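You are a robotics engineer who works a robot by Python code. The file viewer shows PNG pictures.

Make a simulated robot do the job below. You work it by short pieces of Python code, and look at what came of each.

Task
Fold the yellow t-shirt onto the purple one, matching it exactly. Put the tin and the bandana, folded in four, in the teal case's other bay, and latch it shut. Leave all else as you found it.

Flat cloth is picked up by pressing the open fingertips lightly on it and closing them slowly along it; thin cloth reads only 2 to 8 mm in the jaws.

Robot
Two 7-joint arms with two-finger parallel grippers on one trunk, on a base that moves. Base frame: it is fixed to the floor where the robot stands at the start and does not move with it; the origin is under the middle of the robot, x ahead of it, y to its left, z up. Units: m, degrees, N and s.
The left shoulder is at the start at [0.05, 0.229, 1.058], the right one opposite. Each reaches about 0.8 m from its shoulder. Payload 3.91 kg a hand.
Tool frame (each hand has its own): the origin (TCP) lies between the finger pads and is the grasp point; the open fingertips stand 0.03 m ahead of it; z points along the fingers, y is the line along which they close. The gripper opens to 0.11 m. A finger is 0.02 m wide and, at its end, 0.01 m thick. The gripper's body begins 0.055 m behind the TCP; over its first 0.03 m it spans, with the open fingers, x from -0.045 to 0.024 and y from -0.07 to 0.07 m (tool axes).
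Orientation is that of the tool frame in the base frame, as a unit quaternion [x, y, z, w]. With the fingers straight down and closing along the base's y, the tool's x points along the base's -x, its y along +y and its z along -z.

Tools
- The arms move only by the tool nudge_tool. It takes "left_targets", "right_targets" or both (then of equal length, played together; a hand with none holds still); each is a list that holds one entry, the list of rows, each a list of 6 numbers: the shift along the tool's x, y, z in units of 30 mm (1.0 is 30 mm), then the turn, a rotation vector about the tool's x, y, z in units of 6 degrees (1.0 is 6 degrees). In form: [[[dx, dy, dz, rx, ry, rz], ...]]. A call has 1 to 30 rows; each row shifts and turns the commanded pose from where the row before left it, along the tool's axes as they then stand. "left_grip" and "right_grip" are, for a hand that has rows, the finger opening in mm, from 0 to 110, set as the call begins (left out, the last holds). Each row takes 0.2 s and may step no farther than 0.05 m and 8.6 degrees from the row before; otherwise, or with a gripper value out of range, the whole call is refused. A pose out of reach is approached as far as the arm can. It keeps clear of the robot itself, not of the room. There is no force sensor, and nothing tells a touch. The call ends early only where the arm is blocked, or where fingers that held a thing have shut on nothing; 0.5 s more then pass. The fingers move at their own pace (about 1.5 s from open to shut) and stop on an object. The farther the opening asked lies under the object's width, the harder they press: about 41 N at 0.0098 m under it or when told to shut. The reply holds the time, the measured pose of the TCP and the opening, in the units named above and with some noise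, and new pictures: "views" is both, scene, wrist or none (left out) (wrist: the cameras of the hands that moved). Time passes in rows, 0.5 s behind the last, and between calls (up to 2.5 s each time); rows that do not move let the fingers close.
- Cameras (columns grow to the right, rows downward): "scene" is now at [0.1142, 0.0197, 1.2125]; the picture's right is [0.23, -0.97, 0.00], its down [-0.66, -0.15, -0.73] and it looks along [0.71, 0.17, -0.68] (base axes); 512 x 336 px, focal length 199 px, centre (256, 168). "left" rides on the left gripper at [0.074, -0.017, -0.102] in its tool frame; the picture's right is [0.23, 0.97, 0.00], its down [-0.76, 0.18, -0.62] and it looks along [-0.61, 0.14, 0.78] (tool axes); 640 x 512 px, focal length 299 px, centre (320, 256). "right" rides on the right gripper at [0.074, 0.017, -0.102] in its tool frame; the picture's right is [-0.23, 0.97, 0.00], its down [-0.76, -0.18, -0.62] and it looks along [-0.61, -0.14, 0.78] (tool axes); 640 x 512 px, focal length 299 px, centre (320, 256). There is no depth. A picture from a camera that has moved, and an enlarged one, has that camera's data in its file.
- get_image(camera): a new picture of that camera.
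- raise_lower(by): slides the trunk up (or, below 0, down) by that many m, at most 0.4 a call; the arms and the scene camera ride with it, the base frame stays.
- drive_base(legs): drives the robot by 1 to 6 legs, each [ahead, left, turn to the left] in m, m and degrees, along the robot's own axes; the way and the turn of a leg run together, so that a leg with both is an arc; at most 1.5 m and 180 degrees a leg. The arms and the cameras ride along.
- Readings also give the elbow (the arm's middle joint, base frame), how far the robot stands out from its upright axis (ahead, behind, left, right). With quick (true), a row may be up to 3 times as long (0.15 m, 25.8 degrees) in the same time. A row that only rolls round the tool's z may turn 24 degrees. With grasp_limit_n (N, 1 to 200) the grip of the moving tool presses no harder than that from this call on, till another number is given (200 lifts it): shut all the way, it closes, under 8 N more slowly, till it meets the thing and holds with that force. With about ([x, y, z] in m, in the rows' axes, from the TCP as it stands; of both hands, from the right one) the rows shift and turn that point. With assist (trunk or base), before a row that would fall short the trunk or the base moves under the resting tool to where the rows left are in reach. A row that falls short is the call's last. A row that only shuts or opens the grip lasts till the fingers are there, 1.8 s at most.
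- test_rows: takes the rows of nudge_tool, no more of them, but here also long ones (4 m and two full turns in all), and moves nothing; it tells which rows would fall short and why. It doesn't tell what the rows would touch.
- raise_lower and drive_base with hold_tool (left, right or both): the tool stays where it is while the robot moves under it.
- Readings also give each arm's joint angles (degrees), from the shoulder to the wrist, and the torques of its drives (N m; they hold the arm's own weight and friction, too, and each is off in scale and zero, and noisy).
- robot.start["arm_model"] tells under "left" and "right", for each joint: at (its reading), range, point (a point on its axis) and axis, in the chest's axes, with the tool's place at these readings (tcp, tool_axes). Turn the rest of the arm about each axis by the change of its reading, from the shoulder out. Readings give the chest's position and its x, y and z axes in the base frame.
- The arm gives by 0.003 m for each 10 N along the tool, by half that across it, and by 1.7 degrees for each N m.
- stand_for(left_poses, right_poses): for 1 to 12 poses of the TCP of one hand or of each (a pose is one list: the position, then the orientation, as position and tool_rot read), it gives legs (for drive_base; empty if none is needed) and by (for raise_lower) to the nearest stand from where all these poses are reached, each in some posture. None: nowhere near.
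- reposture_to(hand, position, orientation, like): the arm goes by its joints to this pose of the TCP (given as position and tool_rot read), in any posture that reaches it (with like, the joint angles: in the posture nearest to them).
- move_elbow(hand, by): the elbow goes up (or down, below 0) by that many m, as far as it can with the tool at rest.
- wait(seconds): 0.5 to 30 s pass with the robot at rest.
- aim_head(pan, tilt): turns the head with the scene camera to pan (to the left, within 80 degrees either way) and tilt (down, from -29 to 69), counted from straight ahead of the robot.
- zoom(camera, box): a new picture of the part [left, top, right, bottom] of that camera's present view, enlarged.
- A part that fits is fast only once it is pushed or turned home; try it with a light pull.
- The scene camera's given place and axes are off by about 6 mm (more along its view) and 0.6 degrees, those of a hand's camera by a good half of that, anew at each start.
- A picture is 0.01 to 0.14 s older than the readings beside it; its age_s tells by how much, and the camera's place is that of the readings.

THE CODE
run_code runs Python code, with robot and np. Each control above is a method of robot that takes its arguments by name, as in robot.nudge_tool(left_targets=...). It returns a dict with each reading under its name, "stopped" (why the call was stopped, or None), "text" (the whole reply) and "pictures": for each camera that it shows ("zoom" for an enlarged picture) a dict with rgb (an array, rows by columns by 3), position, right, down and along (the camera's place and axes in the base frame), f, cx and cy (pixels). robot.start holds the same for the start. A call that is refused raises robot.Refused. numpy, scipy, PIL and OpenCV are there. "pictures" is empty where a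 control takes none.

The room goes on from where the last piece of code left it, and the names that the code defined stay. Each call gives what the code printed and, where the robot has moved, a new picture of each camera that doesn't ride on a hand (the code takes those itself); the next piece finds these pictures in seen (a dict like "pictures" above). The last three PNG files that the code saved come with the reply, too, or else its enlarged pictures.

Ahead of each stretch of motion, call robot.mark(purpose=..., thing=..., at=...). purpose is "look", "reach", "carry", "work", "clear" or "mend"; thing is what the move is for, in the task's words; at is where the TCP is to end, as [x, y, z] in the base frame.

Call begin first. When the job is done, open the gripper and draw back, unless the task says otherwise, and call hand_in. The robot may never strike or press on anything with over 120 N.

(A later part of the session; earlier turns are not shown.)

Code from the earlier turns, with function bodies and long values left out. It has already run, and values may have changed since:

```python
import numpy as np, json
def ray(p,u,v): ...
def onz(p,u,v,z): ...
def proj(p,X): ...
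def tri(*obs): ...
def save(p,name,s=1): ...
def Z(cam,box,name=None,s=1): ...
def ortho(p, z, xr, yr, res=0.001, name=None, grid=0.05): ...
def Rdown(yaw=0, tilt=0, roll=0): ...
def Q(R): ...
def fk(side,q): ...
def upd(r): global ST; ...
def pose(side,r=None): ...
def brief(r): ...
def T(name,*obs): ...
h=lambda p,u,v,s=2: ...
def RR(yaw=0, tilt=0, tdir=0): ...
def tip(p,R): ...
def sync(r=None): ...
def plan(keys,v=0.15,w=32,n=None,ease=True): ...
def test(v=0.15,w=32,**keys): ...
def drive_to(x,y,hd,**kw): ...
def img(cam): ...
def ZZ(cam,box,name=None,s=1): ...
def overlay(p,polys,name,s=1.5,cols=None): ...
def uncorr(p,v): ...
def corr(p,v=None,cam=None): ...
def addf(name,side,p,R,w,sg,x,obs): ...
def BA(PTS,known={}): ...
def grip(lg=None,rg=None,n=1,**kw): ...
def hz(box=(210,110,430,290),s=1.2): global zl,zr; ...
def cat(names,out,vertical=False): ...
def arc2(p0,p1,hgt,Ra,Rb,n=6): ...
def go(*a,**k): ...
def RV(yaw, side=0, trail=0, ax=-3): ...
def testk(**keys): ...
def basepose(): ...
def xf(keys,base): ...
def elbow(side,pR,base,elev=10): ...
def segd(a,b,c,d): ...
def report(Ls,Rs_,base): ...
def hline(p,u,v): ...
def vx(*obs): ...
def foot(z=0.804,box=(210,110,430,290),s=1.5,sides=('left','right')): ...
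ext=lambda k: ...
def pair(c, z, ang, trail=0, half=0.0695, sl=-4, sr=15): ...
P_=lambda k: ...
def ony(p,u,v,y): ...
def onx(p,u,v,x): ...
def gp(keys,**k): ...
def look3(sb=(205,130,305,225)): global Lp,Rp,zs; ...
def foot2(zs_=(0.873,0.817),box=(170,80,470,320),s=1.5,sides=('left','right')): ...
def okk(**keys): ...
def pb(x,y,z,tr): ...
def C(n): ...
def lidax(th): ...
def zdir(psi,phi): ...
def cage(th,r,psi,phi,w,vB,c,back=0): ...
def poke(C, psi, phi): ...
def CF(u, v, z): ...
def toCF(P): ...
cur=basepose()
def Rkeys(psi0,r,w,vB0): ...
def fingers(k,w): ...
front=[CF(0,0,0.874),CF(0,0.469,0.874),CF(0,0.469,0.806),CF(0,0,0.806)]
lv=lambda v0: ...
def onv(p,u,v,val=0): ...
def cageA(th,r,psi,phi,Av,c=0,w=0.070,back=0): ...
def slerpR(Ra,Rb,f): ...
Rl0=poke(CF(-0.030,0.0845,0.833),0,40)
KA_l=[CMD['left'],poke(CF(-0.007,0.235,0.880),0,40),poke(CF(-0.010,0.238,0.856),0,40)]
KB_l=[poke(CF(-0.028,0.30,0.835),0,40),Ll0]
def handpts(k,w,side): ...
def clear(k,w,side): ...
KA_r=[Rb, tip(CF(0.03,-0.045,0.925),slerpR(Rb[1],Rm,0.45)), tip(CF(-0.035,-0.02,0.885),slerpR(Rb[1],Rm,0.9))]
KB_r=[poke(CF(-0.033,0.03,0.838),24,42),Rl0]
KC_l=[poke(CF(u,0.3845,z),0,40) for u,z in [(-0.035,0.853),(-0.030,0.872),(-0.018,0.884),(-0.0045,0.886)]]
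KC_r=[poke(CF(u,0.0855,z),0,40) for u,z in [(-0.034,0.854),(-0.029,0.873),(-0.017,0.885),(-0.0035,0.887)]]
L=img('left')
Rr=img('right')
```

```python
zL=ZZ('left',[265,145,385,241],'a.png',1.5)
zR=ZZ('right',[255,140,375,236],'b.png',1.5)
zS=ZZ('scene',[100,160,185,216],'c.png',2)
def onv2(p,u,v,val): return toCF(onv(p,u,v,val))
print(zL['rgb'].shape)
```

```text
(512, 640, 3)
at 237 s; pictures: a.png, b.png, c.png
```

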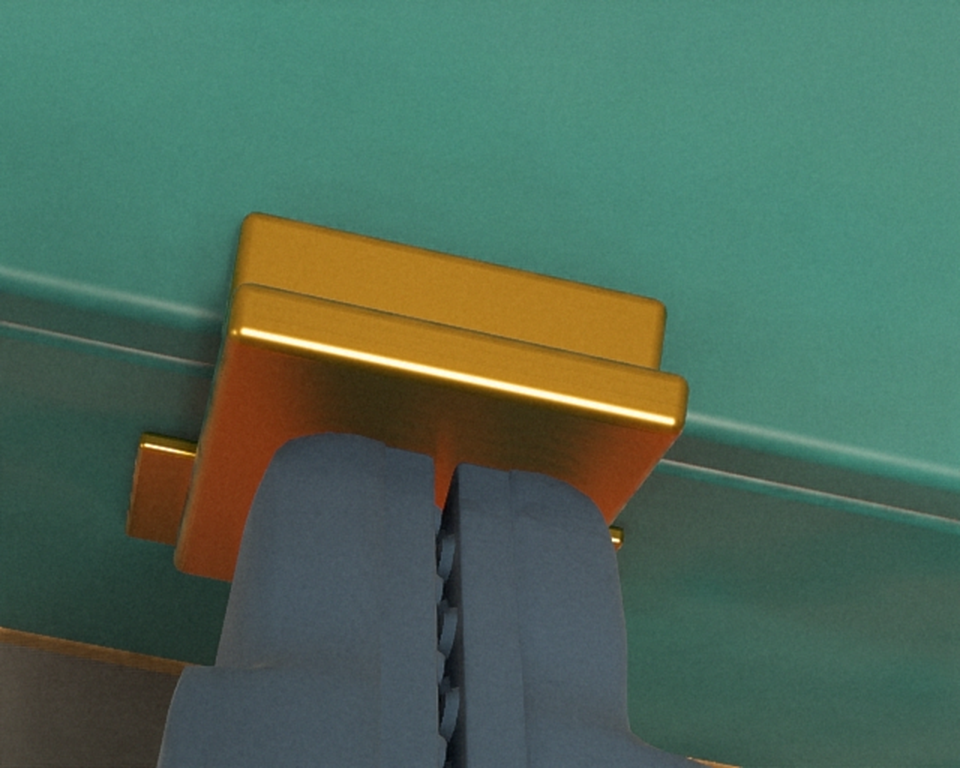

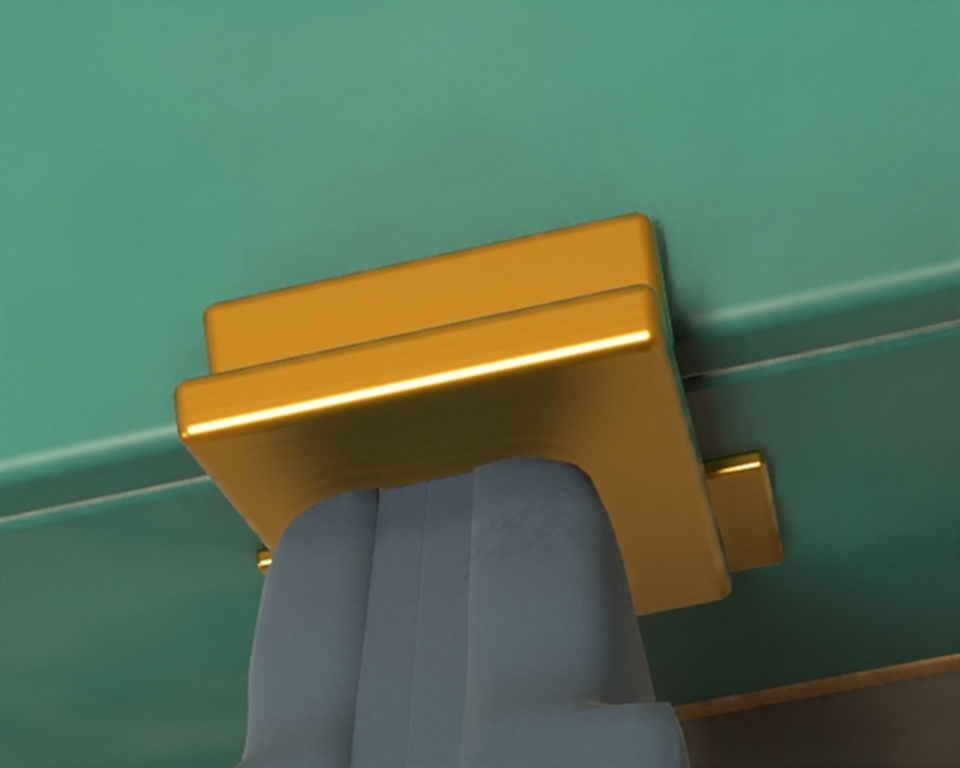

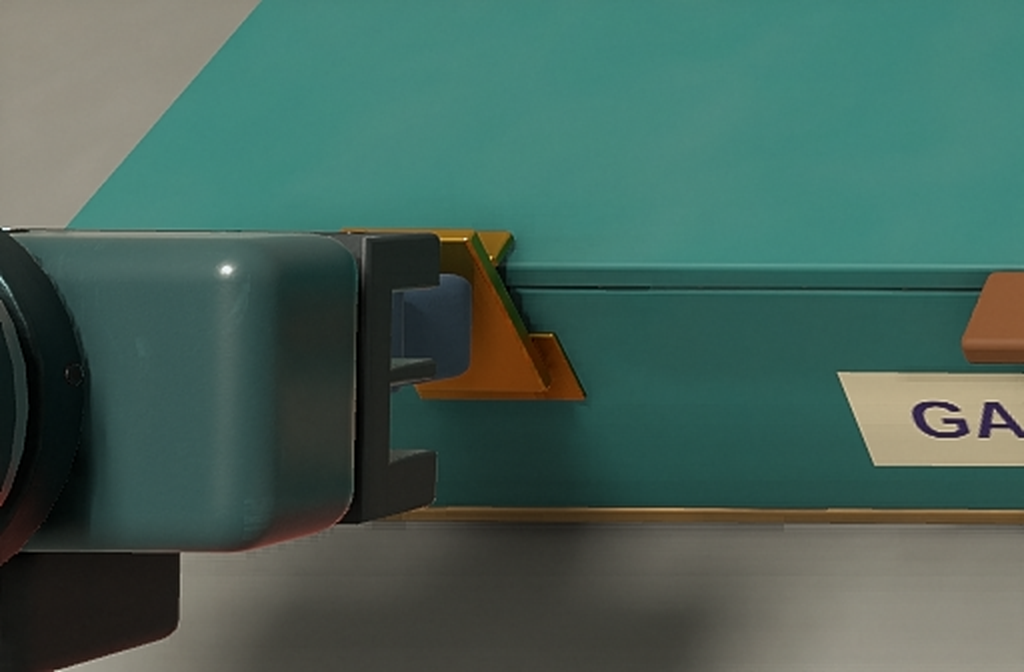

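```python
a=toCF(T('L top outer R',h(zS,470,241),h(zL,680,428,1.5)))
b=onv2(zS,543/2,392/2,a[1]); c=onv2(zS,553/2,336/2,a[1]-0.0045); d=onv2(zS,585/2,400/2,a[1]-0.0045)
print(a,b,c,d,'lever tilt',np.degrees(np.arctan2(b[0]-a[0],a[2]-b[2])),'plate tilt',np.degrees(np.arctan2(d[0]-c[0],c[2]-d[2])))
def onzc(p,u,v,z): return toCF(onz(p,u/1.5,v/1.5,z))
print('left',onzc(zL,236,335,0.897),onzc(zL,178,568,0.850),'lid edge',onzc(zL,220,322,0.882),'hook',onzc(zL,248,213,0.888))
print('right',onzc(zR,652,338,0.897),onzc(zR,728,596,0.850),'lid edge',onzc(zR,680,328,0.882),'hook',onzc(zR,645,213,0.888))
```

```text
L top outer R [0.7689 0.4017 0.8944] [0. 0.]
[-0.0061  0.3713  0.8944] [-0.0072  0.3713  0.8511] [-0.0026  0.3668  0.8635] [-0.0026  0.3668  0.8437] lever tilt -1.4552379783358964 plate tilt 0.0
left [-0.0074  0.3982  0.897 ] [-0.0062  0.3981  0.85  ] lid edge [-2.000e-04  3.989e-01  8.820e-01] hook [0.0045 0.3985 0.888 ]
right [-0.0048  0.0717  0.897 ] [-0.0033  0.0716  0.85  ] lid edge [0.0027 0.0706 0.882 ] hook [0.0074 0.0713 0.888 ]
at 237 s; pictures: none, as the robot has not moved
```

```python
KD_l=[poke(CF(-0.026,0.375,0.880),0,40),poke(CF(-0.026,0.30,0.852),0,40),poke(CF(-0.010,0.238,0.852),0,40)]
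KD_r=[poke(CF(-0.030,0.0855,0.897),0,41),poke(CF(-0.06,0.07,0.95),4,52),poke(CF(-0.075,0.055,0.99),8,60)]
pull=poke(CF(-0.009,0.238,0.872),0,40)
testk(left=KD_l+[pull]); okk(left=KD_l,right=KD_r)
robot.mark(purpose='reach',thing="teal case's lid tab, to check the latches",at=[float(x) for x in KD_l[-1][0]])
r=go(left=KD_l,right=KD_r,rg=80,v=0.10,w=30)
zS0=ZZ('scene',[110,165,300,215],None); L0=img('left'); R0=img('right')
save(L0,'l.png',1.5); save(R0,'r.png',1.5)
```

```text
every row is in reach
every row is in reach
left tip [0.7527 0.2681 0.8447] err mm [ 0.  -1.   0.5] deg [-0.   0.2  0.1] w 0.0 elb [0.581, 0.564, 1.069] 
   q [91.0, 46.4, -111.6, 135.2, 24.6, -80.8, -78.0] tau [8.89, -0.06, 6.03, 0.78, -0.59, -0.31, 0.05]
right tip [0.6769 0.0875 0.9855] err mm [-0.9 -0.5  0.4] deg [ 0.1 -0.4 -0. ] w 0.0801 elb [0.602, -0.22, 1.1387] 
   q [102.4, 24.9, -79.6, 125.9, -102.1, 97.5, 91.5] tau [10.73, 0.5, 4.05, -1.56, -0.43, 0.06, -0.16]
t 238.9 chest [0.2847, 0.1358, 1.0729]
at 239 s; pictures: scene, l.png, r.png
```

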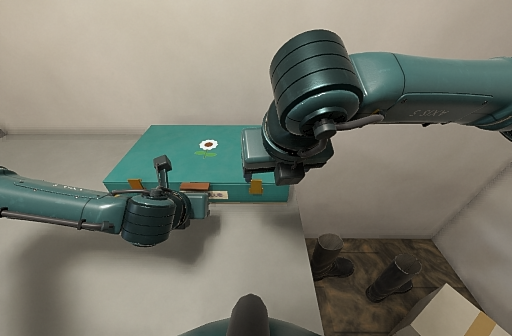

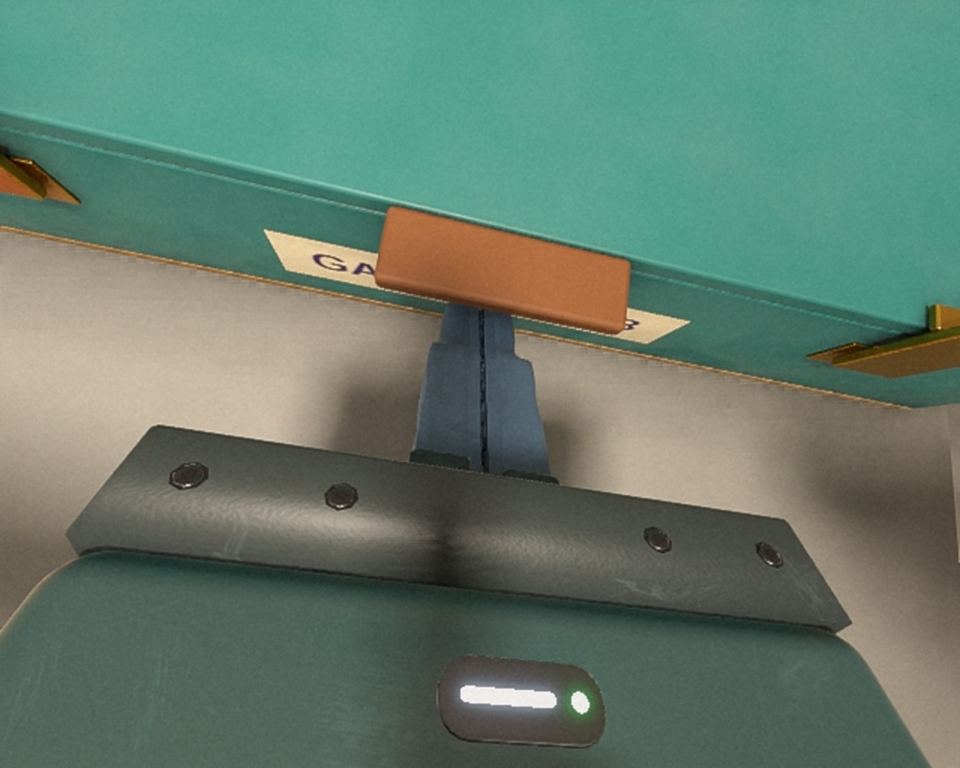

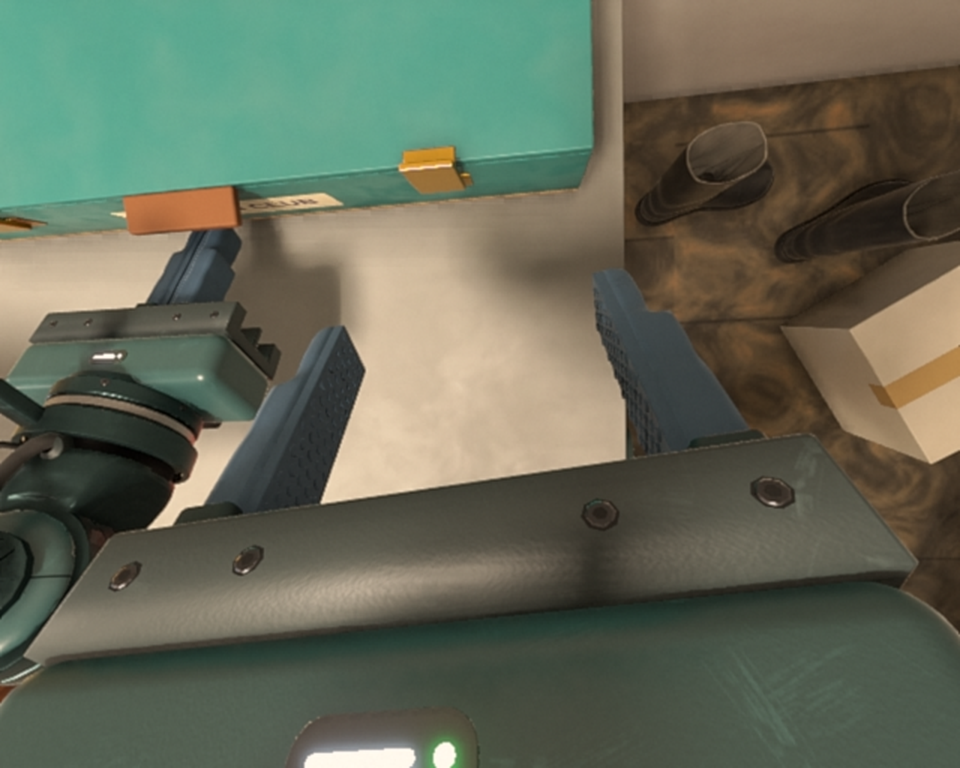

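```python
zS0=ZZ('scene',[110,150,220,222],'a.png',2)
robot.mark(purpose='work',thing="teal case's lid tab, light pull to check the latches",at=[float(x) for x in pull[0]])
okk(left=[pull])
r=go(left=[pull],v=0.025)
zS1=ZZ('scene',[110,150,220,222],'b.png',2); L1_=img('left'); save(L1_,'l.png',1.5)
```

```text
every row is in reach
left tip [0.7518 0.2683 0.8603] err mm [-1.6 -0.7 -3.6] deg [ 0.1  0.9 -0. ] w 0.0 elb [0.5779, 0.5668, 1.0791] 
   q [93.2, 47.1, -109.7, 136.1, 28.8, -81.1, -79.7] tau [12.68, 1.12, 9.16, -0.07, -2.33, -0.67, -0.04]
t 240.4 chest [0.2851, 0.1359, 1.0729]
at 240 s; pictures: scene, a.png, b.png, l.png
```

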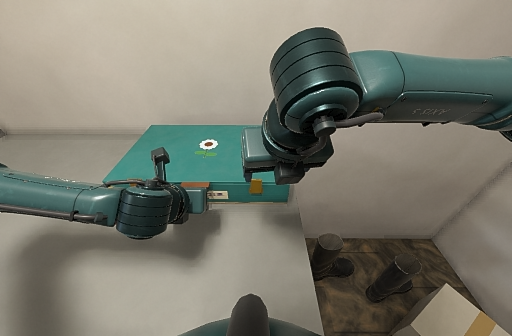

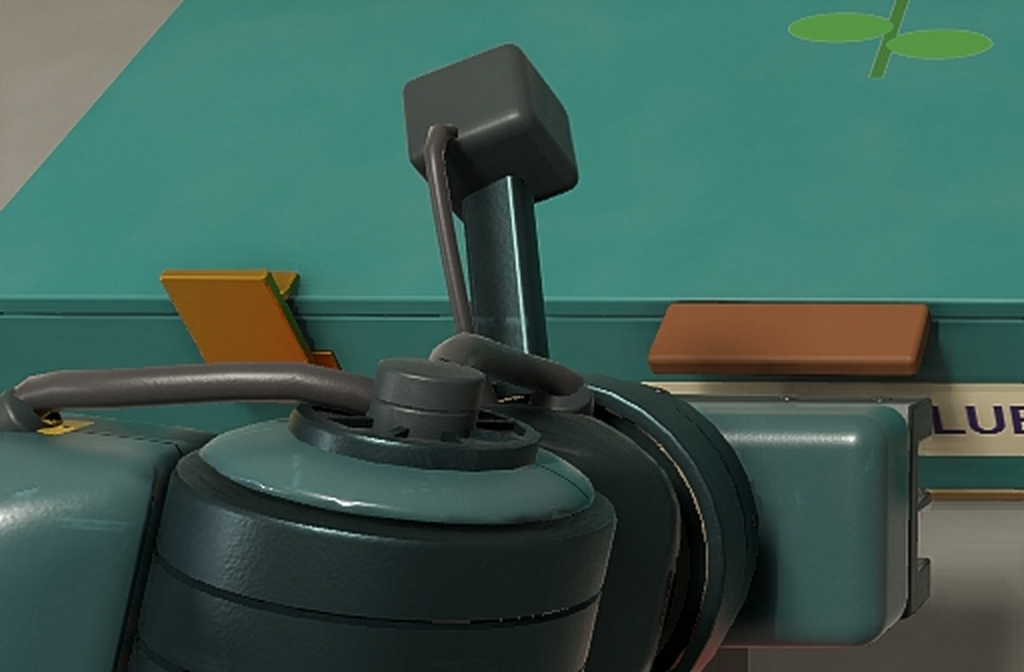

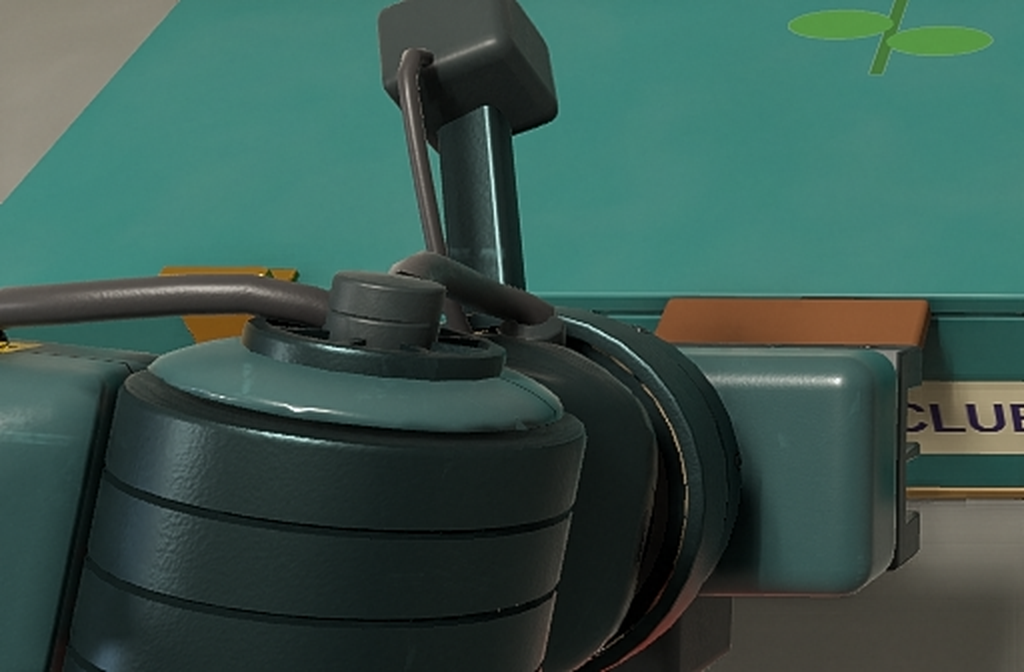

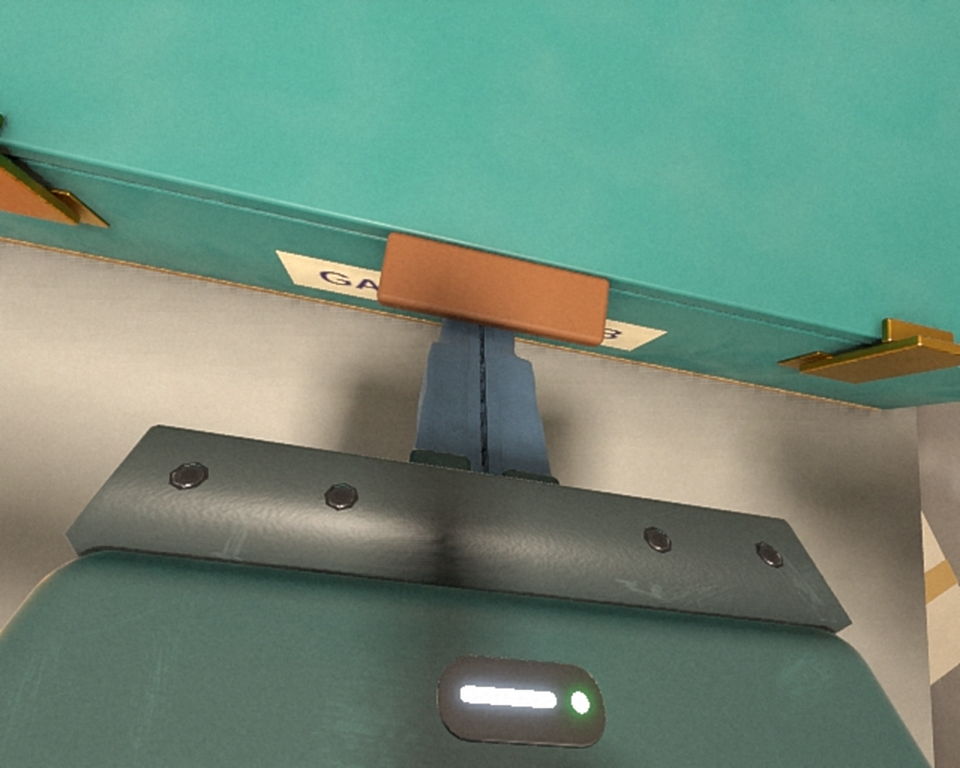

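```python
KE=[poke(CF(-0.017,0.239,0.863),0,43),poke(CF(-0.034,0.245,0.874),0,50),poke(CF(-0.052,0.29,0.93),-4,59),poke(CF(-0.07,0.35,0.99),-8,64)]
print([round(elbow('left',k,cur[:3])[3],3) for k in KE])
okk(left=KE)
robot.mark(purpose='clear',thing='teal case',at=[float(x) for x in KE[-1][0]])
r=go(left=KE,lg=80,v=0.10,w=26)
S=img('scene'); save(S,'s.png',2)
zS2=ZZ('scene',[95,110,305,220],'a.png',2)
L=img('left'); Rr=img('right'); save(L,'l.png',1); save(Rr,'r.png',1); cat(['l.png','r.png'],'lr.png')
```

```text
[np.float64(0.26), np.float64(0.256), np.float64(0.261), np.float64(0.288)]
every row is in reach
left tip [0.6956 0.3841 0.9862] err mm [ 0.2 -0.7  0.5] deg [-0.4 -0.2  0.3] w 0.0803 elb [0.4481, 0.6519, 1.1151] 
   q [115.4, 75.0, -92.0, 132.8, 90.1, -85.1, -129.1] tau [5.79, -3.18, 5.34, -2.15, -0.28, 0.23, -0.01]
t 242.8 chest [0.2847, 0.1358, 1.0729]
at 243 s; pictures: scene, s.png, a.png, lr.png
```

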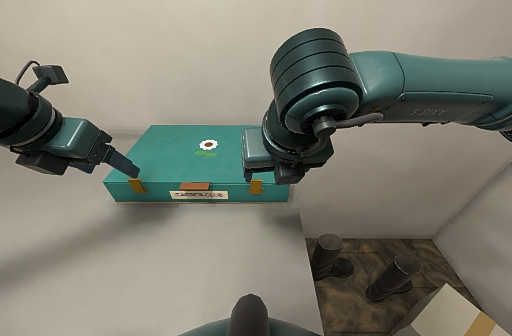

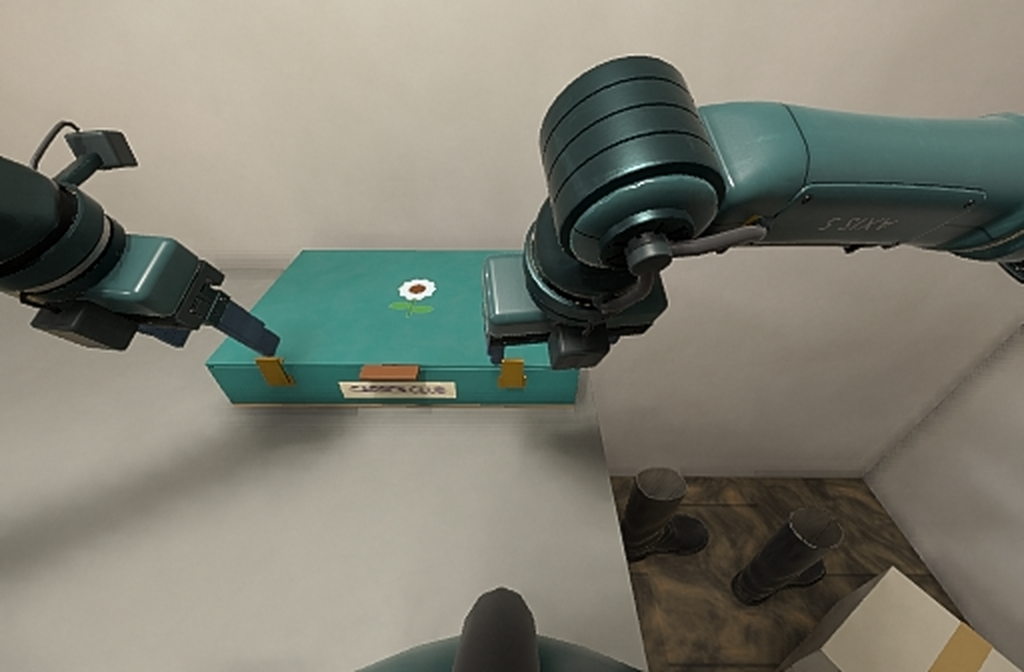

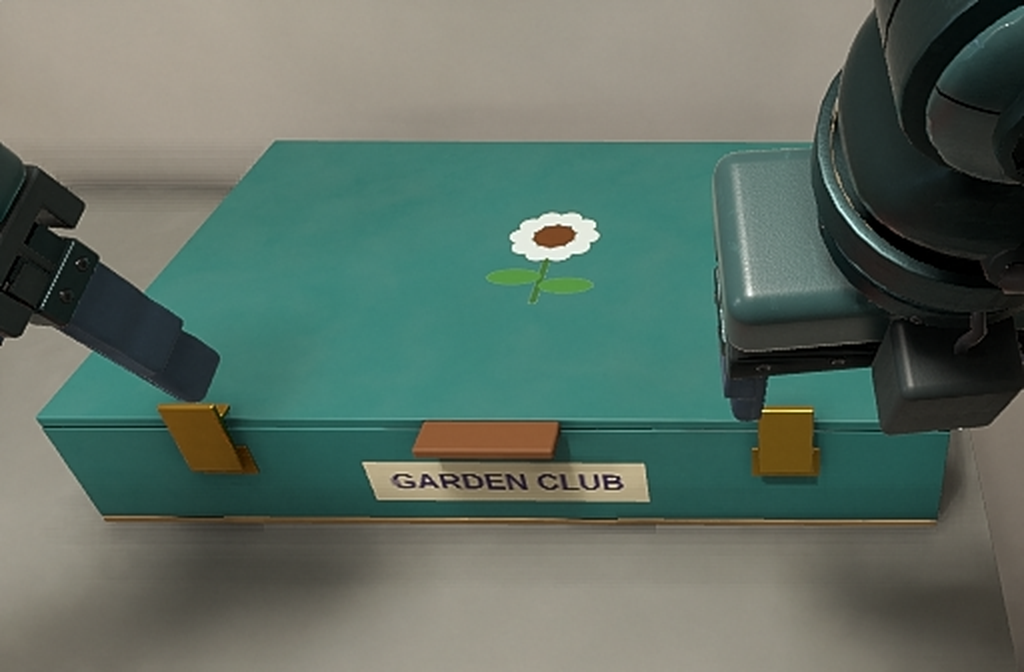

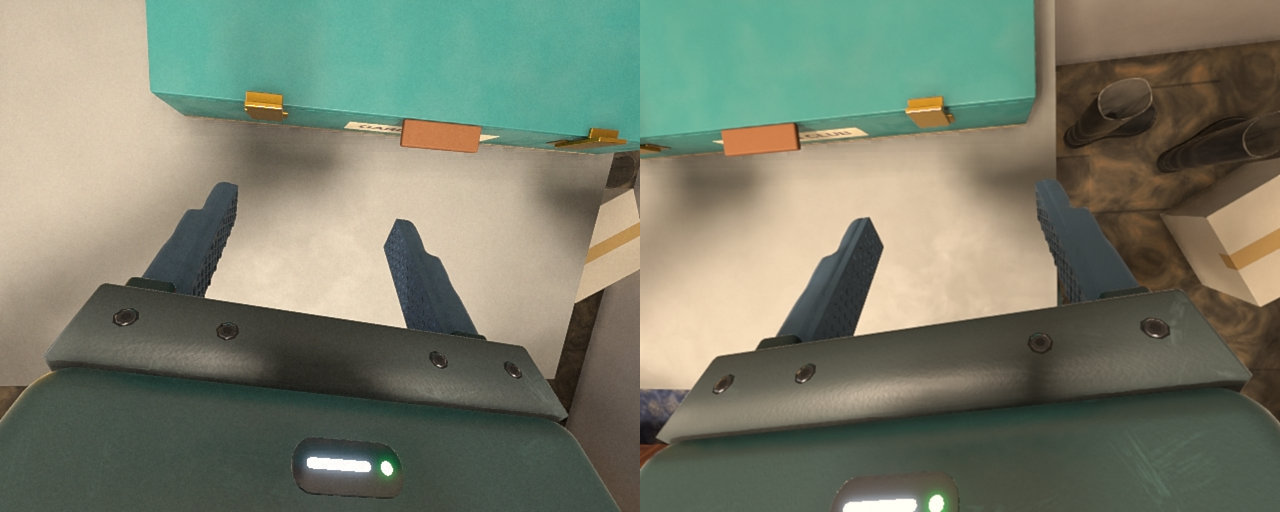

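Request:
hand_in()

```text
Handed in.
```

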